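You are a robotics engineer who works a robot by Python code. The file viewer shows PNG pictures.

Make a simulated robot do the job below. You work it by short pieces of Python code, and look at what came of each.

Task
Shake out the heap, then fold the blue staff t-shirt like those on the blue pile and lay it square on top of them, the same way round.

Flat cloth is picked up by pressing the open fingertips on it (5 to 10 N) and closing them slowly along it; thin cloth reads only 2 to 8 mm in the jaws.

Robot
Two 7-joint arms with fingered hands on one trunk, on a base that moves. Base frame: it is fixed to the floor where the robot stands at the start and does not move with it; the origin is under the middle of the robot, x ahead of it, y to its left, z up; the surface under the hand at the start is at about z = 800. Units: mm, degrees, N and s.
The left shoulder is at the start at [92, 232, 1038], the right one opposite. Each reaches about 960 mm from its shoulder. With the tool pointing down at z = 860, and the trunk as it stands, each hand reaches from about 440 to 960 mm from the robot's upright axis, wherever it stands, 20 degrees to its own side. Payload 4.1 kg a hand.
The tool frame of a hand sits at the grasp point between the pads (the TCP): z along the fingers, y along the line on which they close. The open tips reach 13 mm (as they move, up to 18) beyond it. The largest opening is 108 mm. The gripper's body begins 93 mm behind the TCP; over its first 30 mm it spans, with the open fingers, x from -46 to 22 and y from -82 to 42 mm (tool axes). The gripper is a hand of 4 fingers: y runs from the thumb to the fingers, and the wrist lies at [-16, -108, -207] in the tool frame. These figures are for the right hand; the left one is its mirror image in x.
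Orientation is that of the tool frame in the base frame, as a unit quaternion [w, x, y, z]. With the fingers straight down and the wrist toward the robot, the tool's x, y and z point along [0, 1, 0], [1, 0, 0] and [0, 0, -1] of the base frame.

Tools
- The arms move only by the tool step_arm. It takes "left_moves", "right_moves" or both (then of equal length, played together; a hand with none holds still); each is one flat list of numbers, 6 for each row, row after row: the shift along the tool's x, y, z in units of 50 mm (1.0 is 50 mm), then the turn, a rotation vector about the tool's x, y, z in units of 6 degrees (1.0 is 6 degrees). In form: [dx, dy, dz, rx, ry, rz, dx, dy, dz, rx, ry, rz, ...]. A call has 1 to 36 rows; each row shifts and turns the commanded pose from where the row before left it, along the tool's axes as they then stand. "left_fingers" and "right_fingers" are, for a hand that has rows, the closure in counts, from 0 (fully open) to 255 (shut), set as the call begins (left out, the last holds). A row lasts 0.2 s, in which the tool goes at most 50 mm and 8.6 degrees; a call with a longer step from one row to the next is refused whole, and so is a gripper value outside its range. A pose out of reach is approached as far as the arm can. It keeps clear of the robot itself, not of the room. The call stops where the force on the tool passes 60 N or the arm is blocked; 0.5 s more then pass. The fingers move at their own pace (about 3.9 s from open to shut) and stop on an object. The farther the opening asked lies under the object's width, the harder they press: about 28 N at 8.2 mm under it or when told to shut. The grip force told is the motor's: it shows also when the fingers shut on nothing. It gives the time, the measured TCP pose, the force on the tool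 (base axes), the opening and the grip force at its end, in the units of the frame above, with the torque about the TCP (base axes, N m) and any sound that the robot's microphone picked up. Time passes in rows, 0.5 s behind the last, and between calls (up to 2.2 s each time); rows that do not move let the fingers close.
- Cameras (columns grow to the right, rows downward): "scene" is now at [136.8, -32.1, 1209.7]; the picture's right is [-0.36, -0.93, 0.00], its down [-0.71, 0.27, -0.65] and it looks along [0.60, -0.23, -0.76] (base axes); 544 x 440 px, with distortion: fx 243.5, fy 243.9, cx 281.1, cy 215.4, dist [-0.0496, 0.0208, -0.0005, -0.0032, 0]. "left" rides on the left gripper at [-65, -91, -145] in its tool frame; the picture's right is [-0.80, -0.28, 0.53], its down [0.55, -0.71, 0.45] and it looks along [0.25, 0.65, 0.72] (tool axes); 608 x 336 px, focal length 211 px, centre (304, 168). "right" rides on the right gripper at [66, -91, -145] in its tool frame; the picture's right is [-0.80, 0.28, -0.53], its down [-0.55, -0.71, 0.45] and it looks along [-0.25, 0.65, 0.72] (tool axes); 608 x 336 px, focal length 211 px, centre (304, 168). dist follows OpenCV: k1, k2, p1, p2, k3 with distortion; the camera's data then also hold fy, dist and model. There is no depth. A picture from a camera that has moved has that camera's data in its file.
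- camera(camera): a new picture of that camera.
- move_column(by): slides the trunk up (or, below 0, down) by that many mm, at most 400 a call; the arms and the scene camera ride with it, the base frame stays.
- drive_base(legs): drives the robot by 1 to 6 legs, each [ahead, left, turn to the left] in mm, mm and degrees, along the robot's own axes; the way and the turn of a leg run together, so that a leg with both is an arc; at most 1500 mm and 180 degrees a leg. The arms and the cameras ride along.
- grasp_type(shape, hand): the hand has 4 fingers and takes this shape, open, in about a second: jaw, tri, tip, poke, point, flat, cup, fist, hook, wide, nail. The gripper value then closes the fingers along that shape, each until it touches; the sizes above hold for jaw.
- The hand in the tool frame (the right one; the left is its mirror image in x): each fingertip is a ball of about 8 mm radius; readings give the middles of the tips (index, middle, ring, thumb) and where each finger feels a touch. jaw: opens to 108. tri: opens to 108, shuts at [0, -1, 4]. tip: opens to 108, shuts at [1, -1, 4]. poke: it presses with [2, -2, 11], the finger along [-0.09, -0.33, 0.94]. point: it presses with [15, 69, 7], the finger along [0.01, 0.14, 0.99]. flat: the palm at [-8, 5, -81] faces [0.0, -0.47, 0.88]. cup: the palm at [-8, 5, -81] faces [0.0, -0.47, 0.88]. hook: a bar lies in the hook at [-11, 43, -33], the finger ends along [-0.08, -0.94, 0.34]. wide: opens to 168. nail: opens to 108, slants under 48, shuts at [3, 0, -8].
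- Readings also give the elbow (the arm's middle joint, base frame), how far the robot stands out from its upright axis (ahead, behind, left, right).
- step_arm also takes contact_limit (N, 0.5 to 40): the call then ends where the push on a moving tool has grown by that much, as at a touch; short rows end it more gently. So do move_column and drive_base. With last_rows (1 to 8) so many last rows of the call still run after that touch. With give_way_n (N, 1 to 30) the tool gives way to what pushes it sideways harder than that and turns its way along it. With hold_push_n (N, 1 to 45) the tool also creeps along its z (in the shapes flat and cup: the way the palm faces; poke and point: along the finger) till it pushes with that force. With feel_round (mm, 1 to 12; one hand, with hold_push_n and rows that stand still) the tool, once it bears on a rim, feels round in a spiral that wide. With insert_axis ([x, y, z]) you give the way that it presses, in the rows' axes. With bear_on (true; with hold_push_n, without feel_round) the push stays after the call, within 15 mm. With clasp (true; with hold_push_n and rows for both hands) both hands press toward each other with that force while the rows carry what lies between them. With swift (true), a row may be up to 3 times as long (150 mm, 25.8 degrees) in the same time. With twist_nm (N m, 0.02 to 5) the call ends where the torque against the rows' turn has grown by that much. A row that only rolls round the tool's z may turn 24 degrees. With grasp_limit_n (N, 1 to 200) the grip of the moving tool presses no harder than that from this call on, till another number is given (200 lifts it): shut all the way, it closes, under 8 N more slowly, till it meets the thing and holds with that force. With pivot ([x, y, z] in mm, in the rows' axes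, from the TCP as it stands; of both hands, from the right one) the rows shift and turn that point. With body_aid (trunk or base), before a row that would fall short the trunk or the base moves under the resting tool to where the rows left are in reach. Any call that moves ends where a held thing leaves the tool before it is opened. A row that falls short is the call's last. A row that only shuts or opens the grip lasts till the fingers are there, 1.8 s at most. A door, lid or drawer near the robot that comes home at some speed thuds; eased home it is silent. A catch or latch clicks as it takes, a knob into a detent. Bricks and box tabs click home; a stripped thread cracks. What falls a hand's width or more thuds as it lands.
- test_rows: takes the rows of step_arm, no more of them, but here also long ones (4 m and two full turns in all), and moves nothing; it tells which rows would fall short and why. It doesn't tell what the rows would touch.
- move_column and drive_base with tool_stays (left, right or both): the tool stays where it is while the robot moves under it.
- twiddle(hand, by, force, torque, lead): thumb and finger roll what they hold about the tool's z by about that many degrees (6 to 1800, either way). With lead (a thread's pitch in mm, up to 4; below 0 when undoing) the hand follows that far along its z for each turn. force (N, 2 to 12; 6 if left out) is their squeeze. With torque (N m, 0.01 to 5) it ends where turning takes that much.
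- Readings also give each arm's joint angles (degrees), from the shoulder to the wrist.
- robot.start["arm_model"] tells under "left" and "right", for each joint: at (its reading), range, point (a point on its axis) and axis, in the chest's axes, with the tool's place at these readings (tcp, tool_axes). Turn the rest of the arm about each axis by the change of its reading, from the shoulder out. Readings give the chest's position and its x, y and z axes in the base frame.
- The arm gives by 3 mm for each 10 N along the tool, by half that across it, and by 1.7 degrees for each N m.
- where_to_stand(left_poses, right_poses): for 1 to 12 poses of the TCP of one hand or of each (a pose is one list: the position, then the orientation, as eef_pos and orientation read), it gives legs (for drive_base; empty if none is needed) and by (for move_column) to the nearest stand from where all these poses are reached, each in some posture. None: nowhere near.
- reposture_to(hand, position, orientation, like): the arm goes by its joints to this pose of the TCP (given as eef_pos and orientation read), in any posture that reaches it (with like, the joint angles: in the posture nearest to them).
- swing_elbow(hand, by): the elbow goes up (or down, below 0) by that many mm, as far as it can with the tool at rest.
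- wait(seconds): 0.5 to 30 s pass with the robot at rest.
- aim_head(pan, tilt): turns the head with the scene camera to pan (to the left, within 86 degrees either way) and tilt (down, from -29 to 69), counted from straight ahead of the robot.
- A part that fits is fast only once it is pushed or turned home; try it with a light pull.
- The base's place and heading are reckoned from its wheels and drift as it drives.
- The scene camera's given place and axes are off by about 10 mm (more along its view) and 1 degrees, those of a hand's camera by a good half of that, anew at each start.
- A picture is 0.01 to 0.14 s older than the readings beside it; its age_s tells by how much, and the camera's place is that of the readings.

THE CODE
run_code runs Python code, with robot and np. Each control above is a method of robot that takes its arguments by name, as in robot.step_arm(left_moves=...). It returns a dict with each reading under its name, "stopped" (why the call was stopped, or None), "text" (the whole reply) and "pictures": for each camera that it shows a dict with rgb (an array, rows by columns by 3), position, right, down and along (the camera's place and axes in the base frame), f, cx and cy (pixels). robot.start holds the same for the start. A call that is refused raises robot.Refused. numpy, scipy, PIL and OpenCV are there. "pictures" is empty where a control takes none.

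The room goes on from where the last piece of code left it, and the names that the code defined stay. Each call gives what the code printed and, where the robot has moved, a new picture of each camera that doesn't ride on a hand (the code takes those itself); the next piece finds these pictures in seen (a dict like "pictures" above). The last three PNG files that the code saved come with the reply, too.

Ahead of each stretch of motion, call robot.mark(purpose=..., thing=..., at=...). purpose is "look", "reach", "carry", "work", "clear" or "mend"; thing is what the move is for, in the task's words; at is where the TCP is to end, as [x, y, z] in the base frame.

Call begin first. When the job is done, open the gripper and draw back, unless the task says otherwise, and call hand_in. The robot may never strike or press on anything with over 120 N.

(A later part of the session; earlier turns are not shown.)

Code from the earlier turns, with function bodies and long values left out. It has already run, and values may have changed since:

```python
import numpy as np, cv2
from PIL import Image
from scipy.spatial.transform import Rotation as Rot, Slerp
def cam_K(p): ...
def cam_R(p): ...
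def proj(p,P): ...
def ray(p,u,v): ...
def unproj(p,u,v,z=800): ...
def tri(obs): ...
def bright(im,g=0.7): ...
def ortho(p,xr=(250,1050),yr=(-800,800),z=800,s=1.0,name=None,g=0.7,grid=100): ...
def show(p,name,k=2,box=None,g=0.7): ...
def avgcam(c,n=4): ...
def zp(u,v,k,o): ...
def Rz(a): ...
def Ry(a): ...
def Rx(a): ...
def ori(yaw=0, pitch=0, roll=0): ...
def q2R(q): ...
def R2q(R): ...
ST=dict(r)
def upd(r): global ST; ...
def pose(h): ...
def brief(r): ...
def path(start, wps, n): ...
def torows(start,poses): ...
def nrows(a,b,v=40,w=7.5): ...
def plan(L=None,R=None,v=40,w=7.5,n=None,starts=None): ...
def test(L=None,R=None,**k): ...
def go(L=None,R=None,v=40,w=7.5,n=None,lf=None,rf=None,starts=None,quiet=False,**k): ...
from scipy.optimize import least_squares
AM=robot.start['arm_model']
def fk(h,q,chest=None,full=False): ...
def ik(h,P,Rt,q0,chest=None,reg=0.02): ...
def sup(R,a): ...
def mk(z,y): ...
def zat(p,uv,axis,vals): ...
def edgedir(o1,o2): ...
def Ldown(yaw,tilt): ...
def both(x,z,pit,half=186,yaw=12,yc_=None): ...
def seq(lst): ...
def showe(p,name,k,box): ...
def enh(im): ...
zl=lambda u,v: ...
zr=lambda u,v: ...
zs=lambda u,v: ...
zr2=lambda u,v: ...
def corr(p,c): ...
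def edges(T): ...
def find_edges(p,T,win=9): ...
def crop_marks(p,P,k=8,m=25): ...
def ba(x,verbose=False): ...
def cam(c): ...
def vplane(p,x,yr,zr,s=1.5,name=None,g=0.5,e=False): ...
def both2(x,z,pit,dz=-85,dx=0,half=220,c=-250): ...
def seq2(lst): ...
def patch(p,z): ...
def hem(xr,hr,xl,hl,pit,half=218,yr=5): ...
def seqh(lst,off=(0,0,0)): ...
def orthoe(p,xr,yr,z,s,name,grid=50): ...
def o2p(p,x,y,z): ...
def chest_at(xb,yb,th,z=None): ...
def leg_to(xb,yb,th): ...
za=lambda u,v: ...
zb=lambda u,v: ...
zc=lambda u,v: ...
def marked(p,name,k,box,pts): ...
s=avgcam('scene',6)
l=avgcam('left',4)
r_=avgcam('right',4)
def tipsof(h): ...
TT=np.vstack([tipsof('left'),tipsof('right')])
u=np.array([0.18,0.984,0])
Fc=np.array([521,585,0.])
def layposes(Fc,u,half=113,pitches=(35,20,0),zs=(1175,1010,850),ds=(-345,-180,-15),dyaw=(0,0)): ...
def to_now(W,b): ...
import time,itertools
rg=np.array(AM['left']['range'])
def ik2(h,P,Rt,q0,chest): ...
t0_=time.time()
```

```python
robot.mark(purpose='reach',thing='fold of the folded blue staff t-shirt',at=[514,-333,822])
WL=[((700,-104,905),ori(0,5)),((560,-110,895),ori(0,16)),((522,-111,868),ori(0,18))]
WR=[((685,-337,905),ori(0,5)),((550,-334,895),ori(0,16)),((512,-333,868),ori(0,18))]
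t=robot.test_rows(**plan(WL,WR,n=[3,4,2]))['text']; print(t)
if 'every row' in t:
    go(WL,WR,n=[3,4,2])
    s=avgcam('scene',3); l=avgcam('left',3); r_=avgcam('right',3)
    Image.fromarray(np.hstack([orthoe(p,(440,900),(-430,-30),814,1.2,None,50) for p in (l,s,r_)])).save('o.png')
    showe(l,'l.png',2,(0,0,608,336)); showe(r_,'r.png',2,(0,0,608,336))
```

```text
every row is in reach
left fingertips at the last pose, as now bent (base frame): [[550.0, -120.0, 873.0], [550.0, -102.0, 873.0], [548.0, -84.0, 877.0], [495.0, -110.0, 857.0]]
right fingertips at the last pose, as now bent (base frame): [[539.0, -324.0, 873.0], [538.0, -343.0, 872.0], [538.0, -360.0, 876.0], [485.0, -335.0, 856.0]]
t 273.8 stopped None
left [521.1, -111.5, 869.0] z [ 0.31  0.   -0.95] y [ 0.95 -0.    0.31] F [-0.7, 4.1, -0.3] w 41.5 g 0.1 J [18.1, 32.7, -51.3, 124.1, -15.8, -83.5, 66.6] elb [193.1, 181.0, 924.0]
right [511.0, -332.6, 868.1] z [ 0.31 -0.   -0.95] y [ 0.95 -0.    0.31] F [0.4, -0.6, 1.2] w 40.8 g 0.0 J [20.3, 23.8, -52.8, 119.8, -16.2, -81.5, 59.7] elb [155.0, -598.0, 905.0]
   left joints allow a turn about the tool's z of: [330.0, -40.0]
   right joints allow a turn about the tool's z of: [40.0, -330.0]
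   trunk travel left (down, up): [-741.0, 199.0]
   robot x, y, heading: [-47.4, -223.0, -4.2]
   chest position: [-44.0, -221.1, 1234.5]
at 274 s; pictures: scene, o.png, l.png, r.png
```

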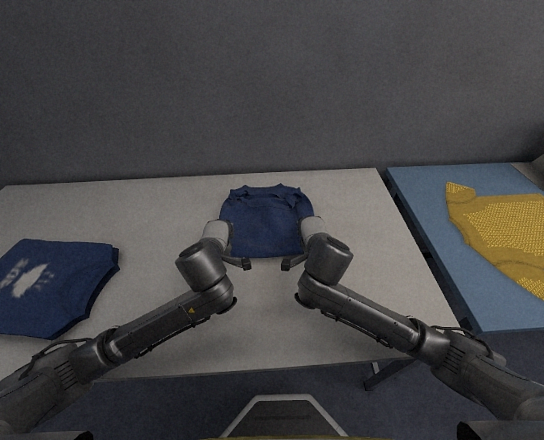

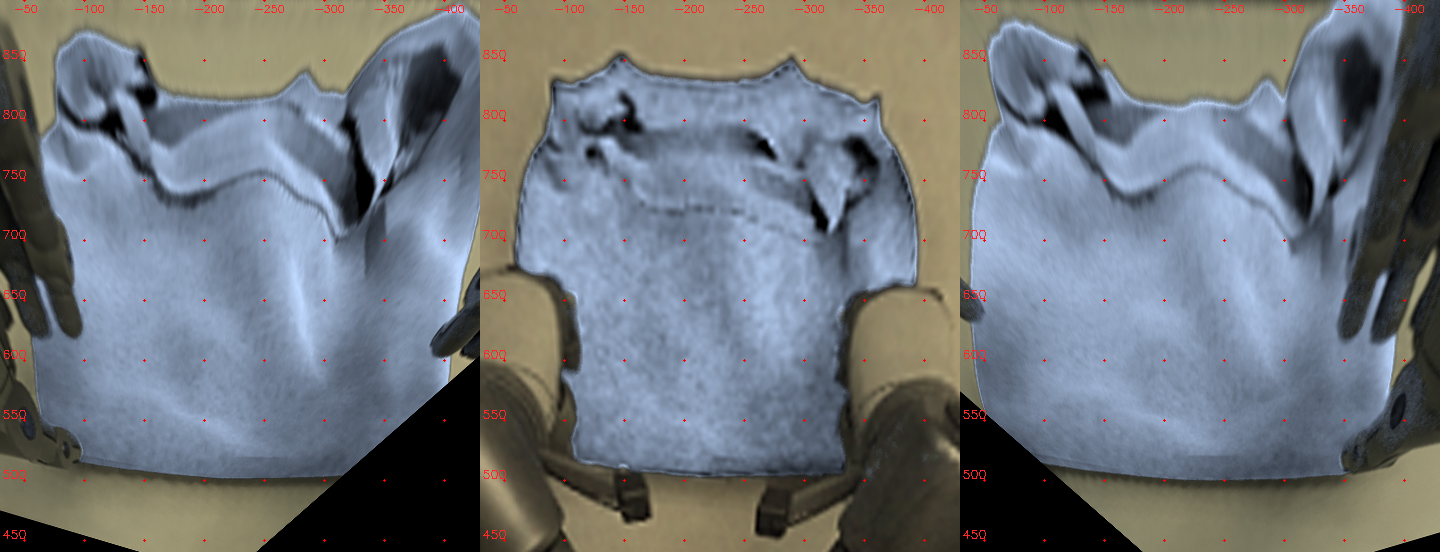

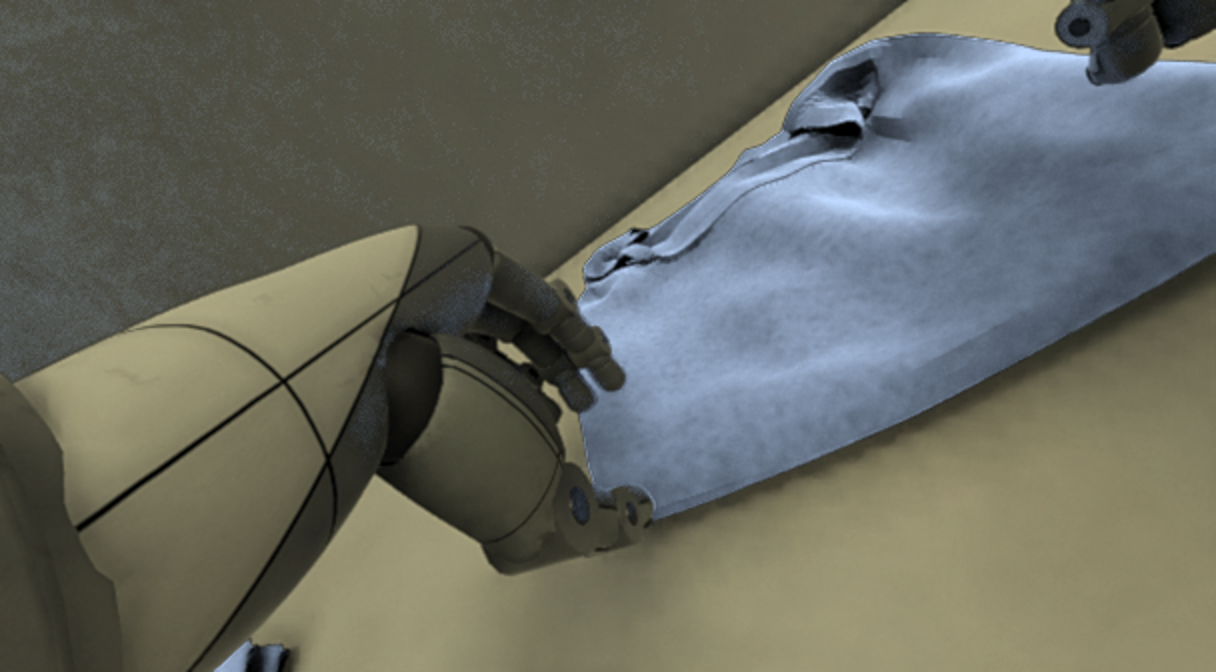

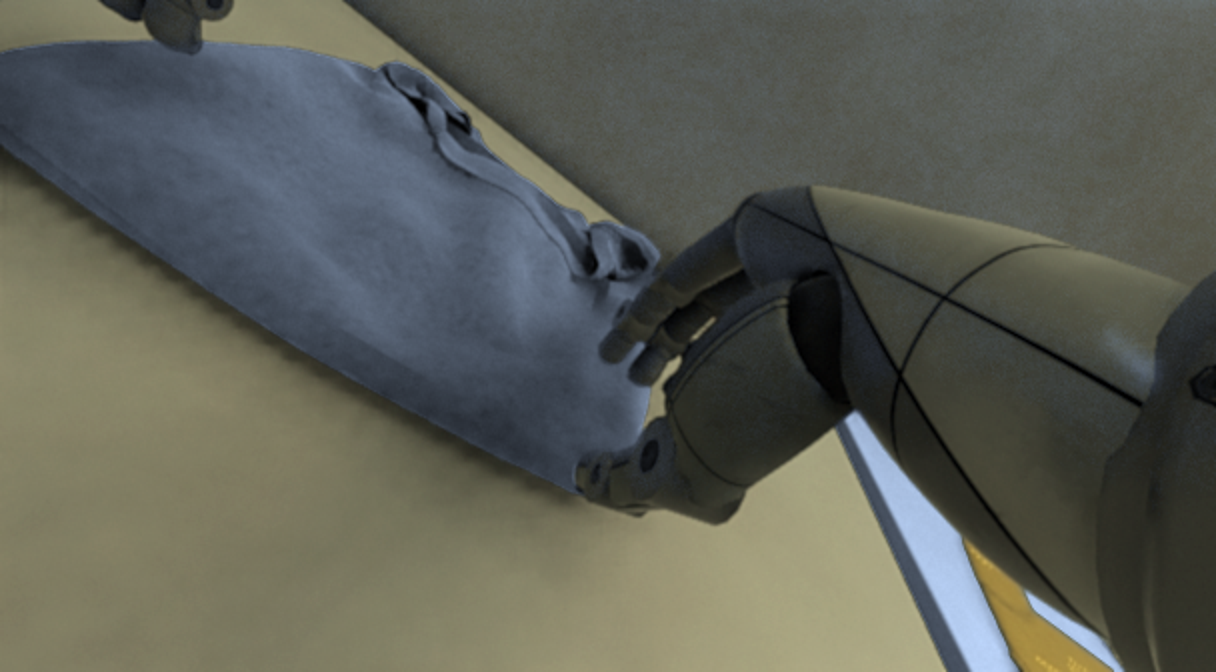

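```python
l=avgcam('left',8); r_=avgcam('right',8)
showe(l,'l.png',7,(280,5,480,165)); showe(r_,'r.png',7,(170,15,350,165))
print(tri([(l,440,20),(r_,312,117)]), tri([(l,300,128),(r_,198,33)]))
```

```text
(array([ 621.5150248 , -306.61382746,  895.77763013]), [array([0.8, 2.2]), array([ 1.2, -1.3])]) (array([ 699.9833101 , -125.71349524,  865.47123139]), [array([0.8, 1.3]), array([ 1. , -1.4])])
at 274 s; pictures: l.png, r.png
```

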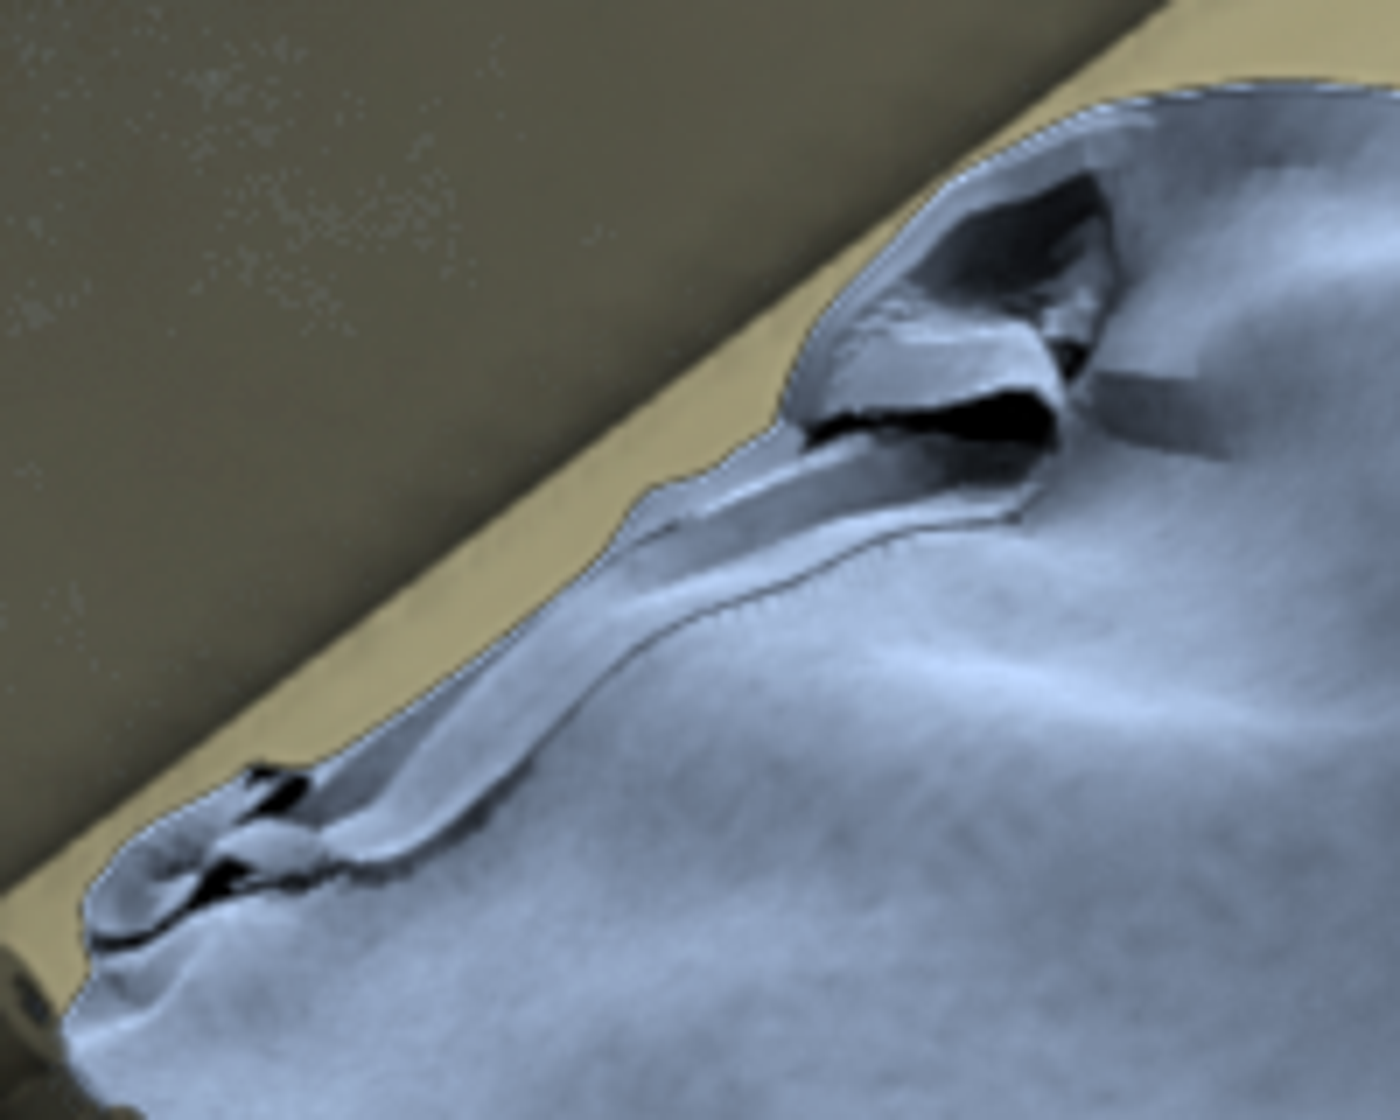

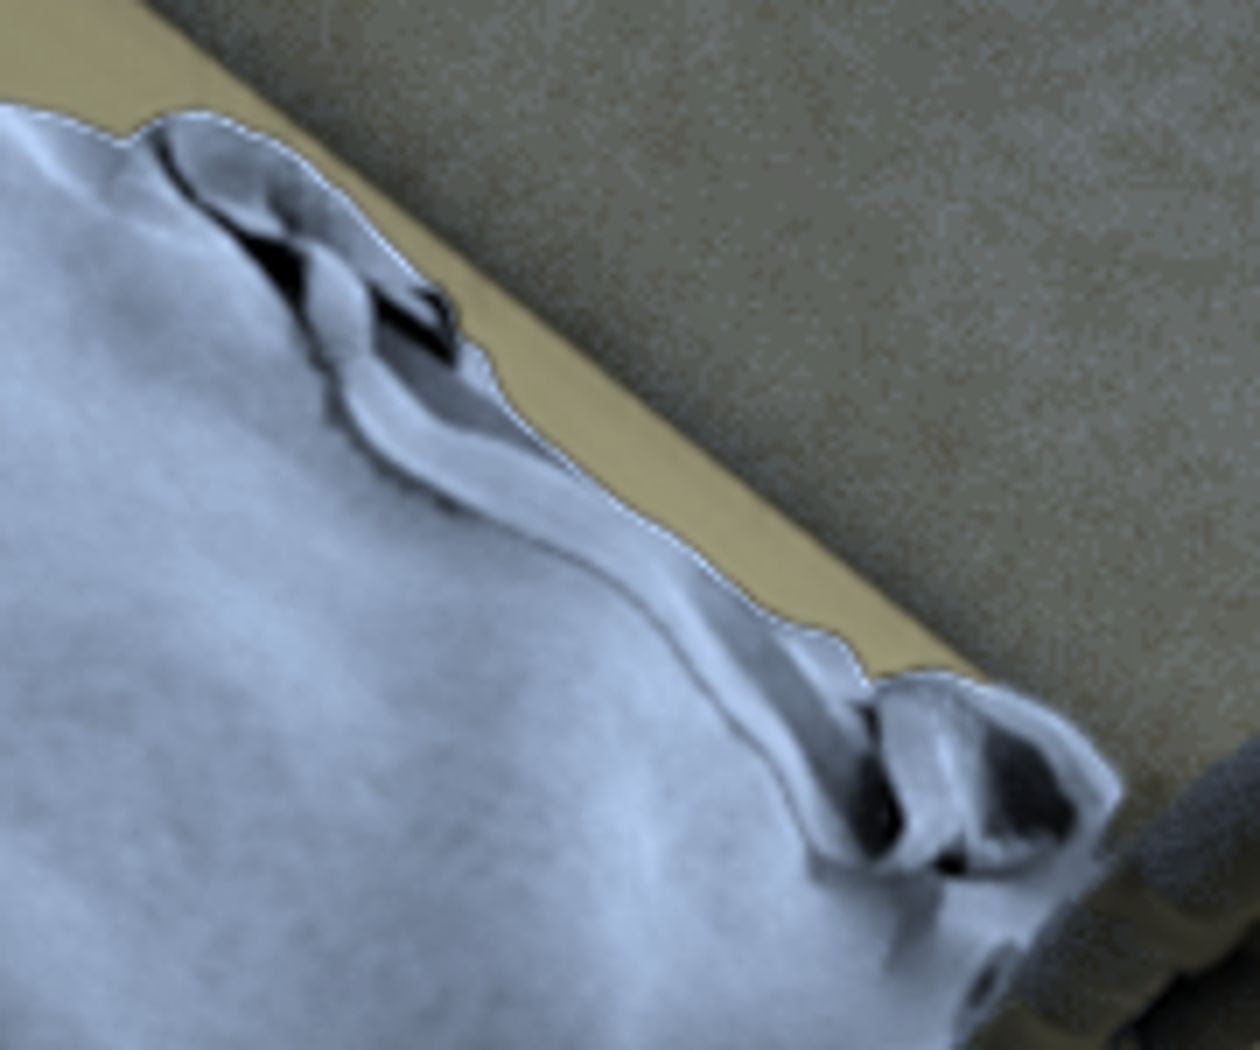

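```python
go([((516,-110,840),None),((518,-110,823),None)],[((507,-333,840),None),((509,-333,823),None)],n=[2,3],quiet=True)
r=upd(robot.step_arm(left_moves=[0]*6*3,right_moves=[0]*6*3,hold_push_n=5)); brief(r)
print(tipsof('left').round(),tipsof('right').round())
l=cam('left'); r_=cam('right')
showe(l,'l.png',3,(220,130,480,336)); showe(r_,'r.png',3,(130,130,390,336))
```

```text
t 277.1 stopped None
left [518.1, -109.9, 822.8] z [ 0.31 -0.   -0.95] y [ 0.95 -0.    0.31] F [-1.1, 1.7, 4.3] w 39.1 g 0.0 J [14.9, 32.5, -52.8, 118.4, -19.6, -76.8, 69.5] elb [172.0, 183.0, 915.0]
right [510.0, -333.5, 821.9] z [ 0.3   0.   -0.95] y [ 0.95 -0.    0.3 ] F [-2.2, -0.2, 4.7] w 41.0 g 0.0 J [17.6, 24.1, -54.4, 114.1, -19.3, -74.6, 62.8] elb [136.0, -600.0, 898.0]
   left_mean force: [-1.23, 1.69, 3.81]
   left_touch: [-, -, -, [-1.8, -31.7, 12.8]]
   right_mean force: [-1.65, -0.08, 3.01]
   right_touch: [-, -, -, [1.2, -32.5, 12.2]]
   left joints allow a turn about the tool's z of: [120.0, -50.0]
   right joints allow a turn about the tool's z of: [50.0, -100.0]
   trunk travel left (down, up): [-741.0, 199.0]
   robot x, y, heading: [-47.4, -223.0, -4.2]
   chest position: [-45.0, -221.1, 1233.9]
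[[ 547. -118.  828.]
 [ 545. -100.  828.]
 [ 545.  -81.  831.]
 [ 493. -108.  811.]] [[ 538. -324.  826.]
 [ 537. -343.  826.]
 [ 537. -360.  830.]
 [ 484. -335.  810.]]
at 277 s; pictures: scene, l.png, r.png
```

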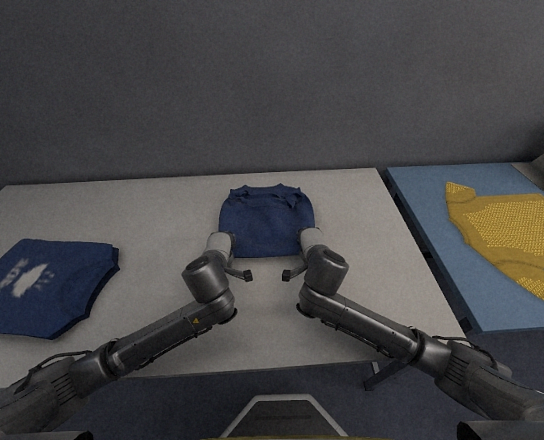

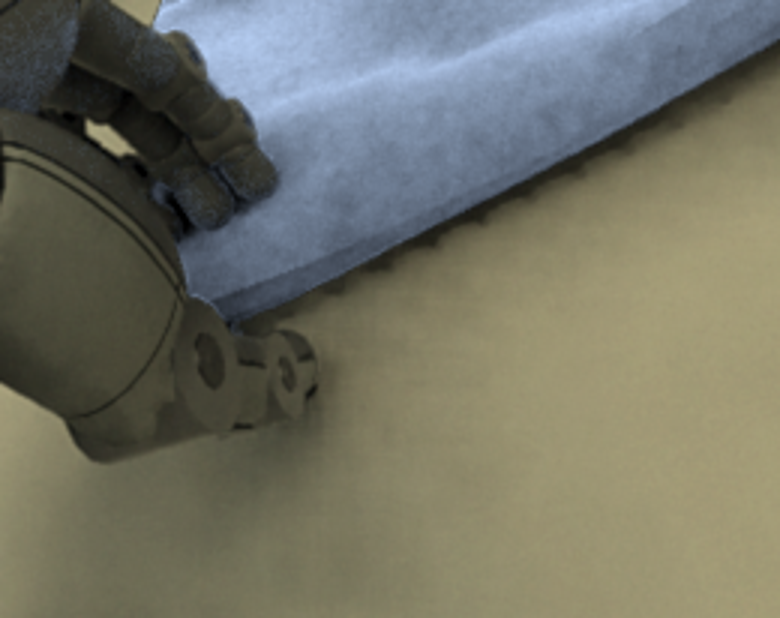

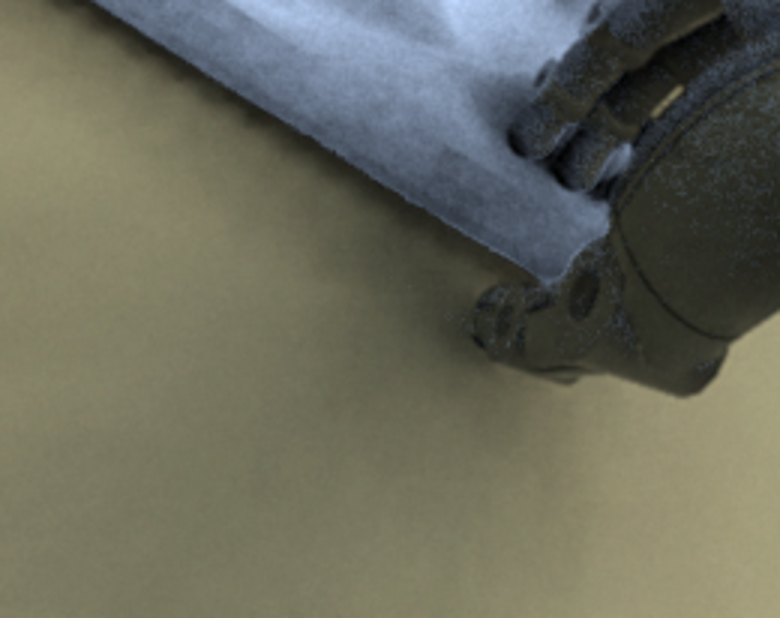

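```python
pl,_=pose('left'); pr,_=pose('right')
go([(pl+[7,0,-5],ori(0,18))],[(pr+[7,0,-4.5],ori(0,18))],n=[8],lf=255,rf=255)
print(ST['left_fingertips'],ST['right_fingertips'])
l=cam('left'); r_=cam('right')
showe(l,'l.png',3,(220,130,480,336)); showe(r_,'r.png',3,(130,130,390,336))
```

```text
t 279.2 stopped None
left [524.9, -110.2, 818.9] z [ 0.31  0.   -0.95] y [0.95 0.01 0.31] F [-2.0, 3.1, 8.0] w 0.2 g 0.6 J [15.3, 31.9, -52.5, 116.8, -19.7, -76.1, 69.8] elb [175.0, 179.0, 914.0]
right [517.7, -333.0, 819.3] z [ 0.32 -0.   -0.95] y [ 0.95 -0.    0.32] F [0.3, -2.2, 5.7] w 0.0 g 19.3 J [18.0, 23.8, -54.2, 112.4, -19.8, -73.2, 63.2] elb [139.0, -598.0, 898.0]
   left_touch: [-, -, -, [-4.2, -17.6, 14.3]]
   left joints allow a turn about the tool's z of: [120.0, -50.0]
   right joints allow a turn about the tool's z of: [50.0, -100.0]
   trunk travel left (down, up): [-741.0, 199.0]
   robot x, y, heading: [-47.4, -223.0, -4.2]
   chest position: [-45.4, -221.1, 1234.0]
[[-8.8, 9.9, 5.4], [9.6, 10.2, 4.4], [27.5, 1.7, 1.3], [0.3, -12.8, 3.8]] [[10.1, 3.9, 4.7], [-9.6, 7.4, 5.4], [-26.7, 1.8, 1.3], [0.6, -14.2, 4.0]]
at 279 s; pictures: scene, l.png, r.png
```

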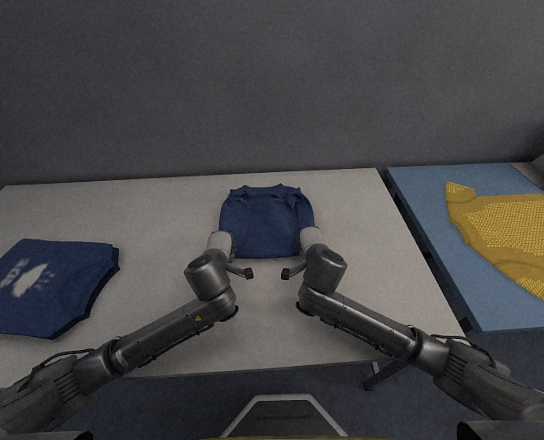

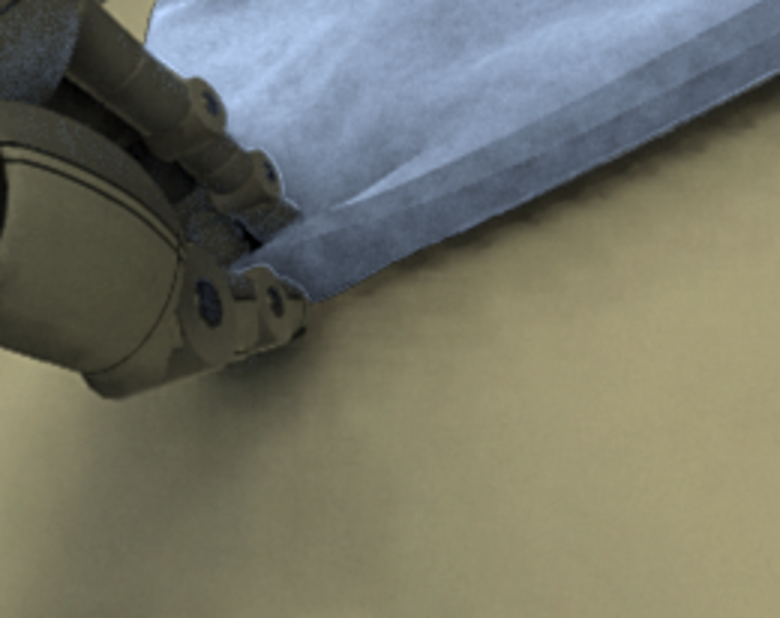

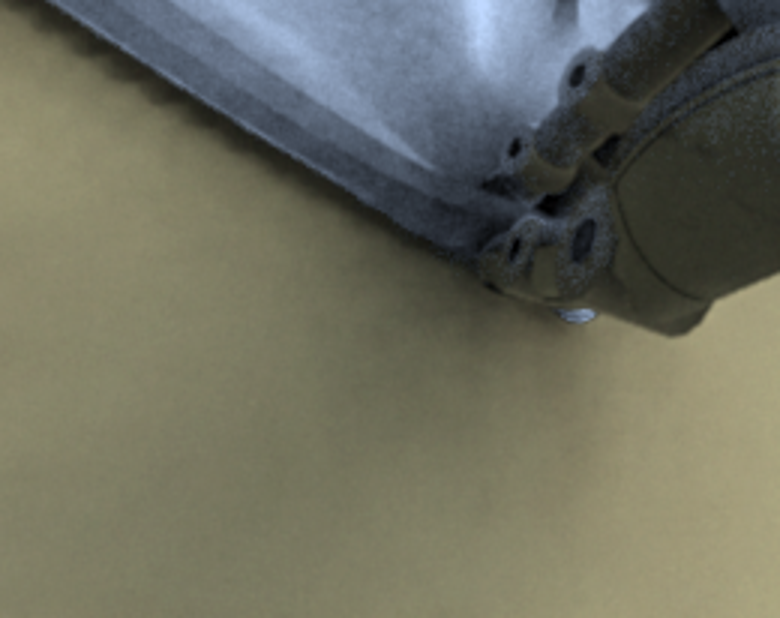

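```python
r=upd(robot.step_arm(left_moves=[0]*6*2,right_moves=[0]*6*2)); print(r['left_finger_force'],r['right_finger_force'],r['left_fingertips'],r['right_fingertips'])
robot.mark(purpose='carry',thing='folded blue staff t-shirt to the blue pile',at=[628,550,850])
if min(r['left_finger_force'],r['right_finger_force'])>15:
    go([((528,-110,835),ori(0,18)),((548,-110,890),ori(0,22))],[((521,-333,835),ori(0,18)),((542,-333,890),ori(0,22))],n=[2,3])
    print(ST['left_fingertips'],ST['right_fingertips'])
    l=cam('left'); r_=cam('right')
    showe(l,'l.png',2,(0,0,608,336)); showe(r_,'r.png',2,(0,0,608,336))
```

```text
28.4 28.0 [[-9.8, 6.0, 4.6], [10.7, 8.9, 4.8], [28.7, 2.7, 1.5], [-0.5, -8.8, 2.8]] [[8.6, 3.4, 5.4], [-10.4, 8.2, 4.5], [-26.7, 1.8, 1.3], [1.9, -11.9, 4.5]]
t 282.4 stopped None
left [549.0, -109.9, 887.2] z [ 0.37  0.   -0.93] y [ 0.93 -0.    0.37] F [-0.8, 2.9, -0.7] w 0.0 g 28.2 J [20.2, 32.9, -49.9, 122.2, -16.7, -81.2, 66.5] elb [208.0, 180.0, 930.0]
right [542.2, -333.3, 887.2] z [ 0.37 -0.   -0.93] y [0.93 0.   0.37] F [0.0, -2.4, 1.3] w 0.0 g 28.0 J [23.3, 23.9, -51.6, 117.4, -16.6, -78.8, 60.0] elb [175.0, -597.0, 913.0]
   left joints allow a turn about the tool's z of: [320.0, -40.0]
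   right joints allow a turn about the tool's z of: [40.0, -330.0]
   trunk travel left (down, up): [-741.0, 199.0]
   robot x, y, heading: [-47.4, -223.0, -4.2]
   chest position: [-43.4, -221.1, 1233.9]
[[-7.8, 7.8, 5.1], [9.3, 7.8, 3.1], [27.7, 0.4, 1.2], [-1.6, -8.5, 3.3]] [[8.6, 3.4, 5.4], [-10.4, 8.2, 4.5], [-26.7, 1.8, 1.3], [1.9, -11.9, 4.5]]
at 283 s; pictures: scene, l.png, r.png
```

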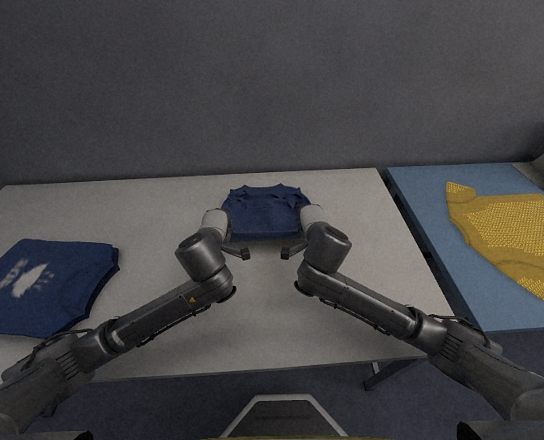

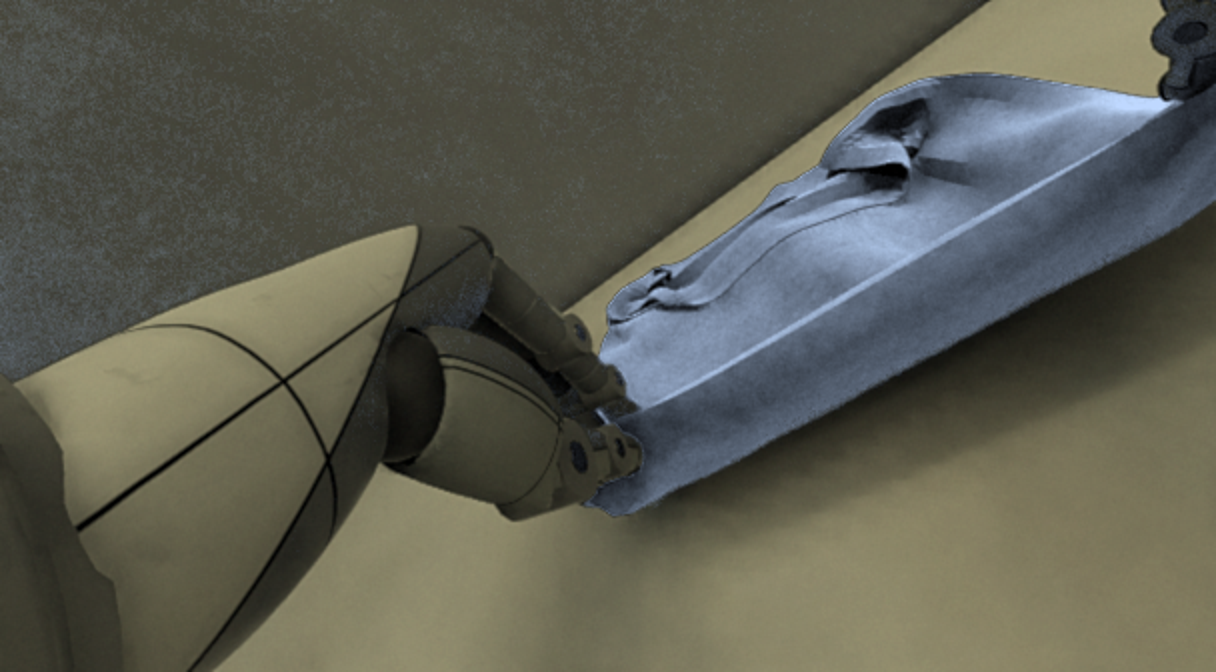

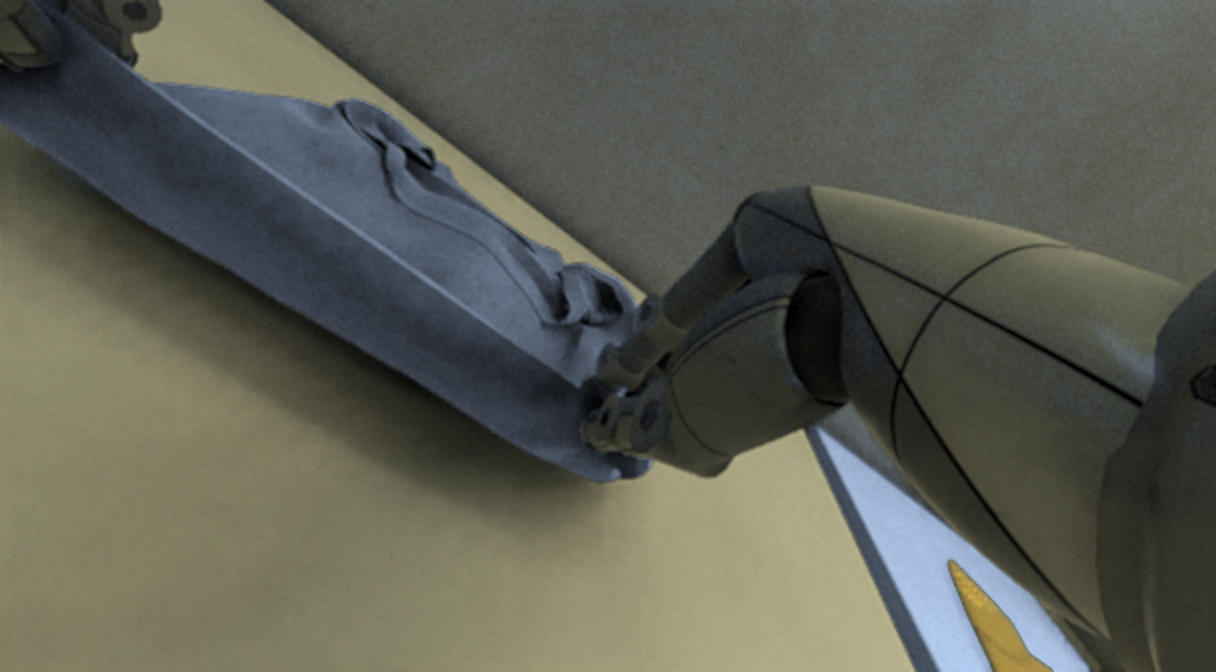

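```python
WL=[((645,-110,1030),ori(0,32)),((665,-110,1130),ori(0,40)),((655,-110,1205),ori(0,45))]
WR=[((638,-333,1030),ori(0,32)),((655,-333,1130),ori(0,40)),((645,-333,1205),ori(0,45))]
t=robot.test_rows(**plan(WL,WR,n=[6,4,4]))['text']; print(t)
if 'every row' in t:
    go(WL,WR,n=[6,4,4])
    s=cam('scene'); l=cam('left'); r_=cam('right')
    showe(s,'s.png',4,(150,60,400,280)); showe(l,'l.png',2,(0,0,608,336)); showe(r_,'r.png',2,(0,0,608,336))
```

```text
every row is in reach
left fingertips at the last pose, as now bent (base frame): [[662.0, -117.0, 1207.0], [662.0, -100.0, 1208.0], [654.0, -81.0, 1206.0], [650.0, -110.0, 1198.0]]
right fingertips at the last pose, as now bent (base frame): [[650.0, -325.0, 1204.0], [653.0, -344.0, 1207.0], [645.0, -361.0, 1205.0], [639.0, -333.0, 1194.0]]
t 287.5 stopped None
left [653.5, -109.8, 1205.5] z [ 0.71 -0.   -0.71] y [0.71 0.   0.71] F [-0.2, 2.1, -1.8] w 0.0 g 28.1 J [48.8, 35.8, -36.7, 125.0, -7.3, -89.4, 58.1] elb [360.0, 154.0, 1057.0]
right [643.8, -334.0, 1205.8] z [ 0.71 -0.   -0.7 ] y [0.7  0.   0.71] F [1.5, 0.0, -0.5] w 0.0 g 28.2 J [51.6, 24.0, -38.3, 119.7, -9.8, -86.3, 52.7] elb [331.0, -575.0, 1041.0]
   left joints allow a turn about the tool's z of: [310.0, -40.0]
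   right joints allow a turn about the tool's z of: [40.0, -310.0]
   trunk travel left (down, up): [-741.0, 199.0]
   robot x, y, heading: [-47.4, -223.0, -4.2]
   chest position: [-42.0, -221.2, 1233.4]
at 288 s; pictures: scene, s.png, l.png, r.png
```

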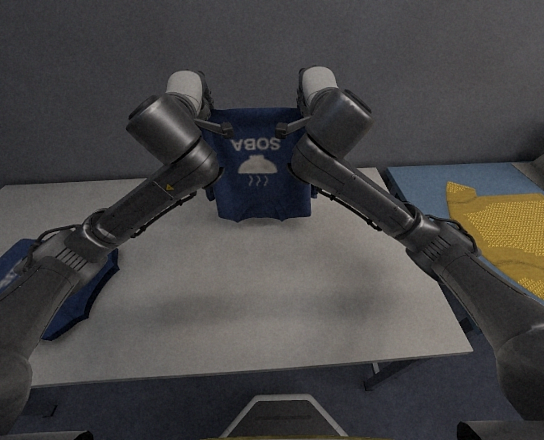

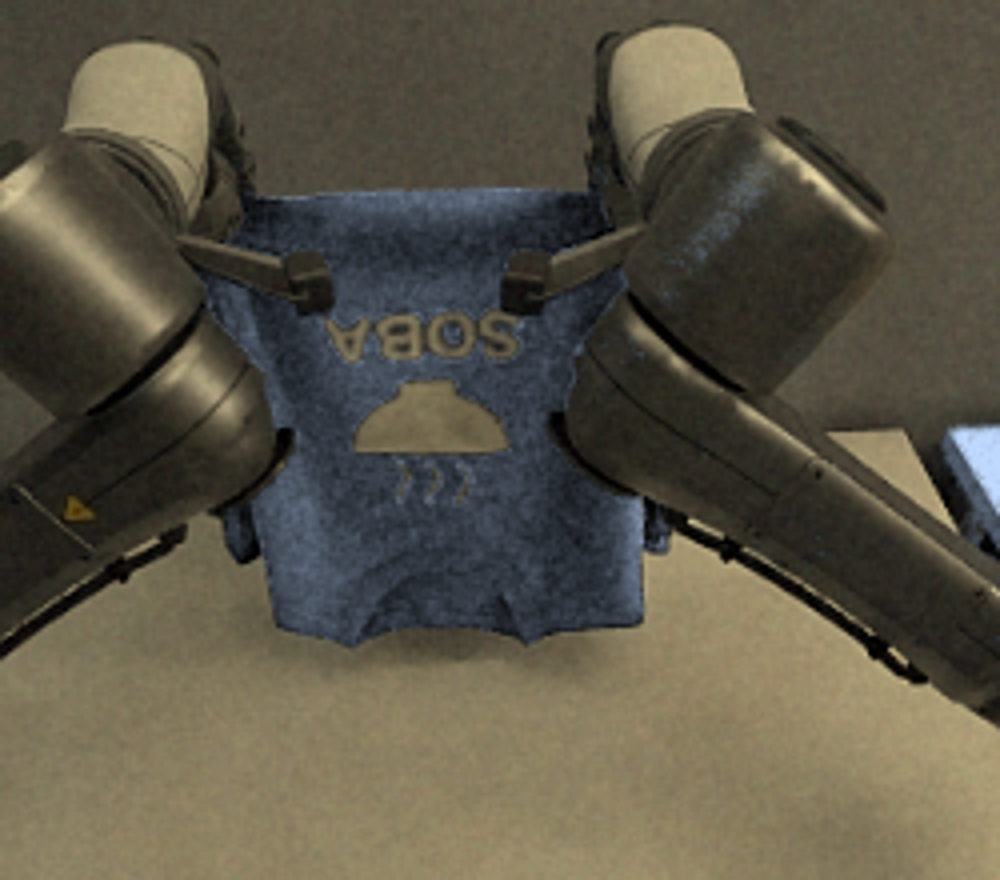

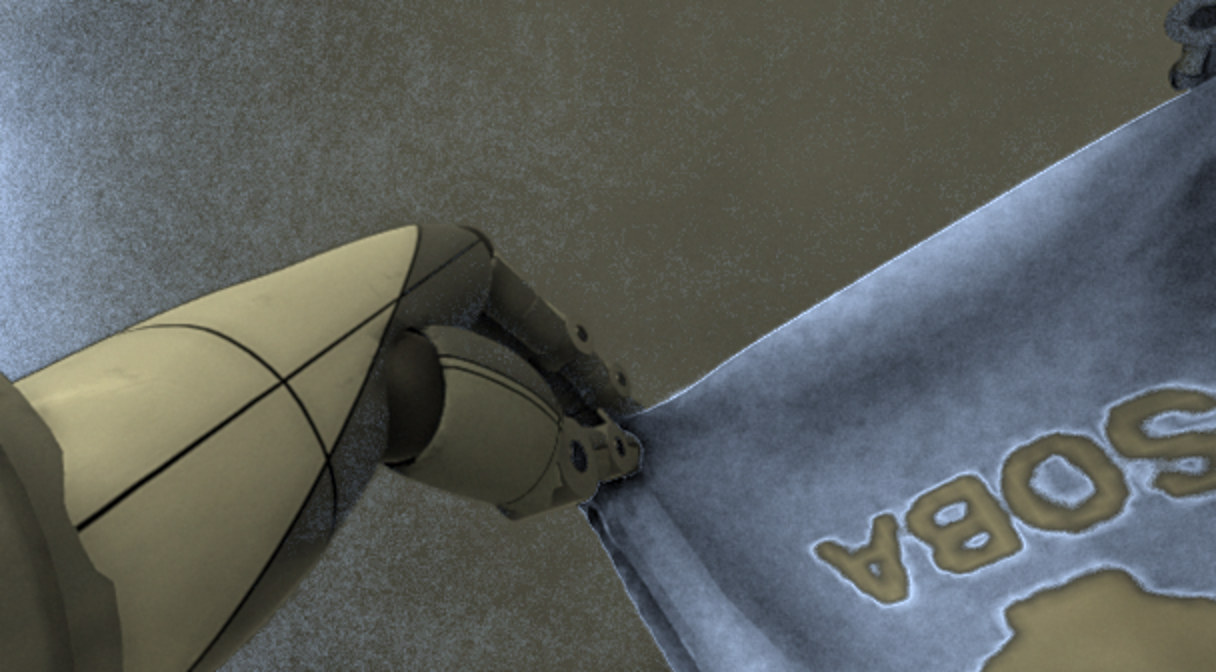

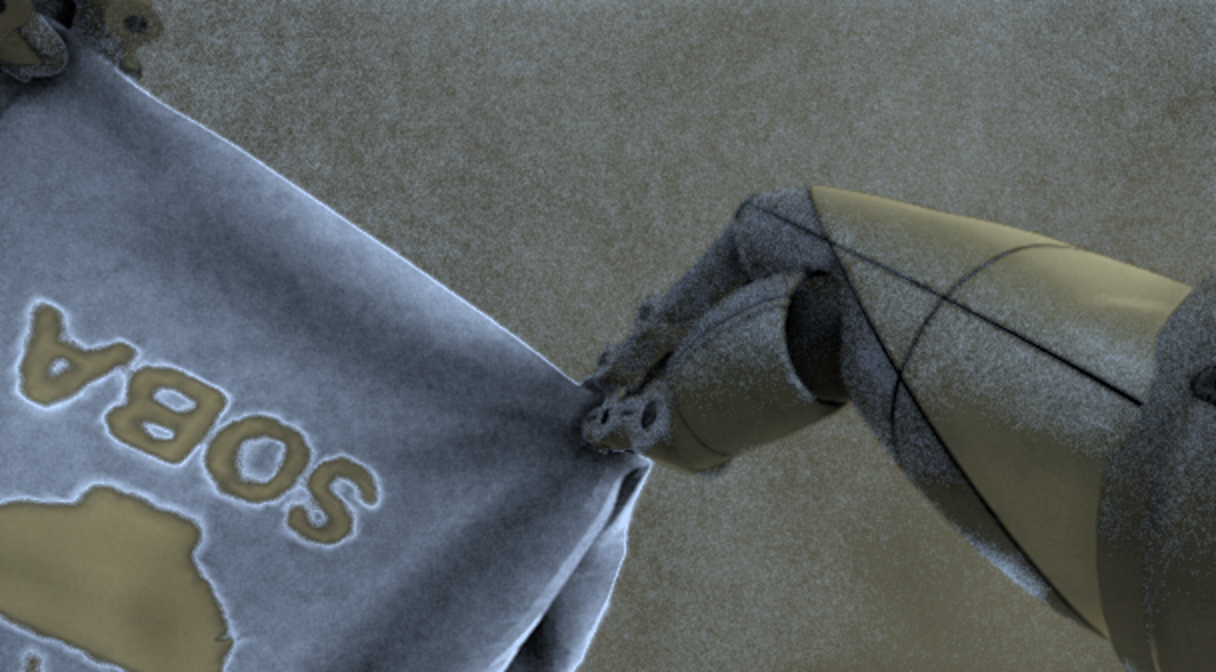

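```python
s=avgcam('scene',8); l=avgcam('left',4); r_=avgcam('right',4)
showe(s,'s.png',9,(195,160,335,235))
def hitx(p,u,v,x):
    d=ray(p,u,v); o=np.array(p['position']); return o+d*(x-o[0])/d[0]
for nm,(uu,vv) in dict(shL=(218.5,216),shR=(310.5,215.5),nkL=(238,221),nkR=(282,220.5),hemL=(206,191),hemLb=(211,200),hemR=(317.5,195)).items():
    print(nm,[hitx(s,uu,vv,x).round().tolist() for x in (630,660,700)])
showe(r_,'r.png',5,(220,200,360,336)); showe(l,'l.png',5,(260,200,400,336))
```

```text
shL [[630.0, -76.0, 877.0], [660.0, -67.0, 846.0], [700.0, -55.0, 804.0]]
shR [[630.0, -373.0, 849.0], [660.0, -381.0, 816.0], [700.0, -391.0, 772.0]]
nkL [[630.0, -134.0, 847.0], [660.0, -128.0, 814.0], [700.0, -120.0, 770.0]]
nkR [[630.0, -278.0, 834.0], [660.0, -280.0, 800.0], [700.0, -283.0, 755.0]]
hemL [[630.0, -62.0, 983.0], [660.0, -52.0, 958.0], [700.0, -39.0, 924.0]]
hemLb [[630.0, -68.0, 947.0], [660.0, -59.0, 920.0], [700.0, -46.0, 884.0]]
hemR [[630.0, -388.0, 939.0], [660.0, -396.0, 911.0], [700.0, -407.0, 874.0]]
at 288 s; pictures: s.png, r.png, l.png
```

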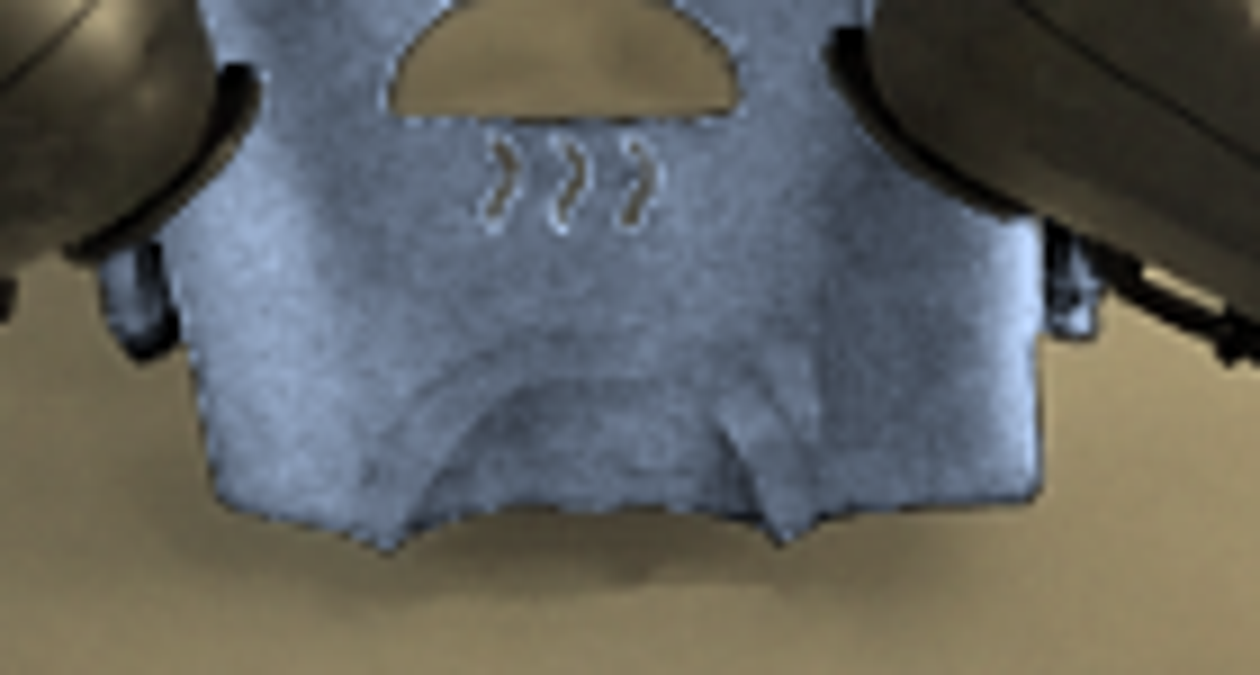

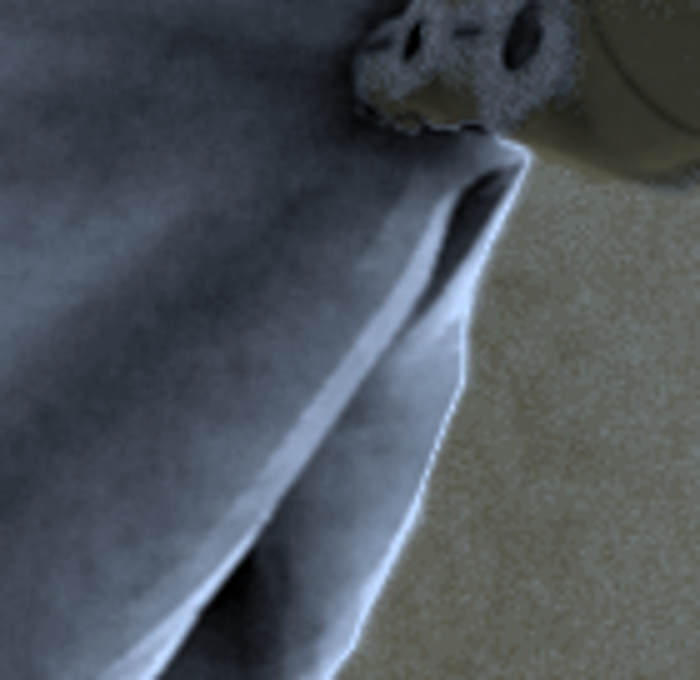

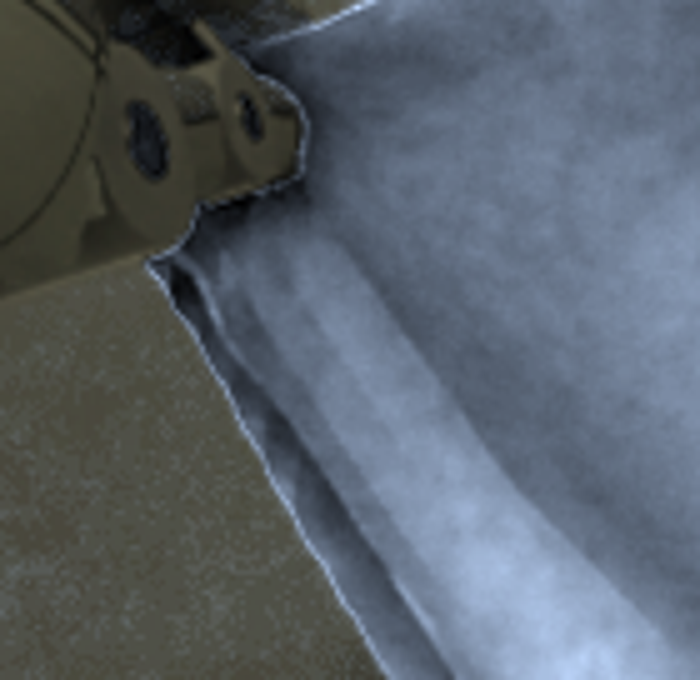

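```python
robot.mark(purpose='mend',thing='blue staff t-shirt, laid back to turn its hem flaps in',at=[500,-333,828])
pts=[(720,1212,45),(850,1205,47),(888,1185,47),(885,1160,47),(825,1118,44),(675,975,32),(545,860,20),(505,830,18)]
WL=[((x+3,-110,z),ori(0,p)) for x,z,p in pts]; WR=[((x-3,-333,z),ori(0,p)) for x,z,p in pts]
N=[3,4,3,2,3,7,6,3]
t=robot.test_rows(**plan(WL,WR,n=N))['text']; print(t)
if 'every row' in t:
    go(WL[:6],WR[:6],n=N[:6])
    s=cam('scene'); l=cam('left'); r_=cam('right')
    showe(s,'s.png',4,(150,100,400,300)); showe(l,'l.png',2,(0,0,608,336)); showe(r_,'r.png',2,(0,0,608,336))
```

```text
every row is in reach
left fingertips at the last pose, as now bent (base frame): [[518.0, -120.0, 827.0], [520.0, -101.0, 828.0], [510.0, -82.0, 830.0], [503.0, -111.0, 824.0]]
right fingertips at the last pose, as now bent (base frame): [[507.0, -322.0, 826.0], [511.0, -341.0, 826.0], [503.0, -358.0, 829.0], [494.0, -330.0, 822.0]]
t 293.3 stopped None
left [678.7, -110.1, 975.0] z [ 0.54 -0.   -0.84] y [0.84 0.   0.54] F [0.2, 4.3, 0.0] w 0.0 g 28.2 J [32.4, 31.2, -42.6, 109.2, -14.2, -71.7, 64.0] elb [283.0, 154.0, 967.0]
right [671.5, -332.2, 975.1] z [ 0.53  0.01 -0.85] y [ 0.85 -0.    0.53] F [-0.5, -1.0, 2.5] w 0.0 g 28.3 J [35.9, 20.9, -44.1, 103.6, -14.8, -68.7, 58.4] elb [255.0, -572.0, 955.0]
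   left joints allow a turn about the tool's z of: [310.0, -40.0]
   right joints allow a turn about the tool's z of: [40.0, -310.0]
   trunk travel left (down, up): [-741.0, 199.0]
   robot x, y, heading: [-47.4, -223.0, -4.2]
   chest position: [-41.9, -221.1, 1234.4]
at 294 s; pictures: scene, s.png, l.png, r.png
```

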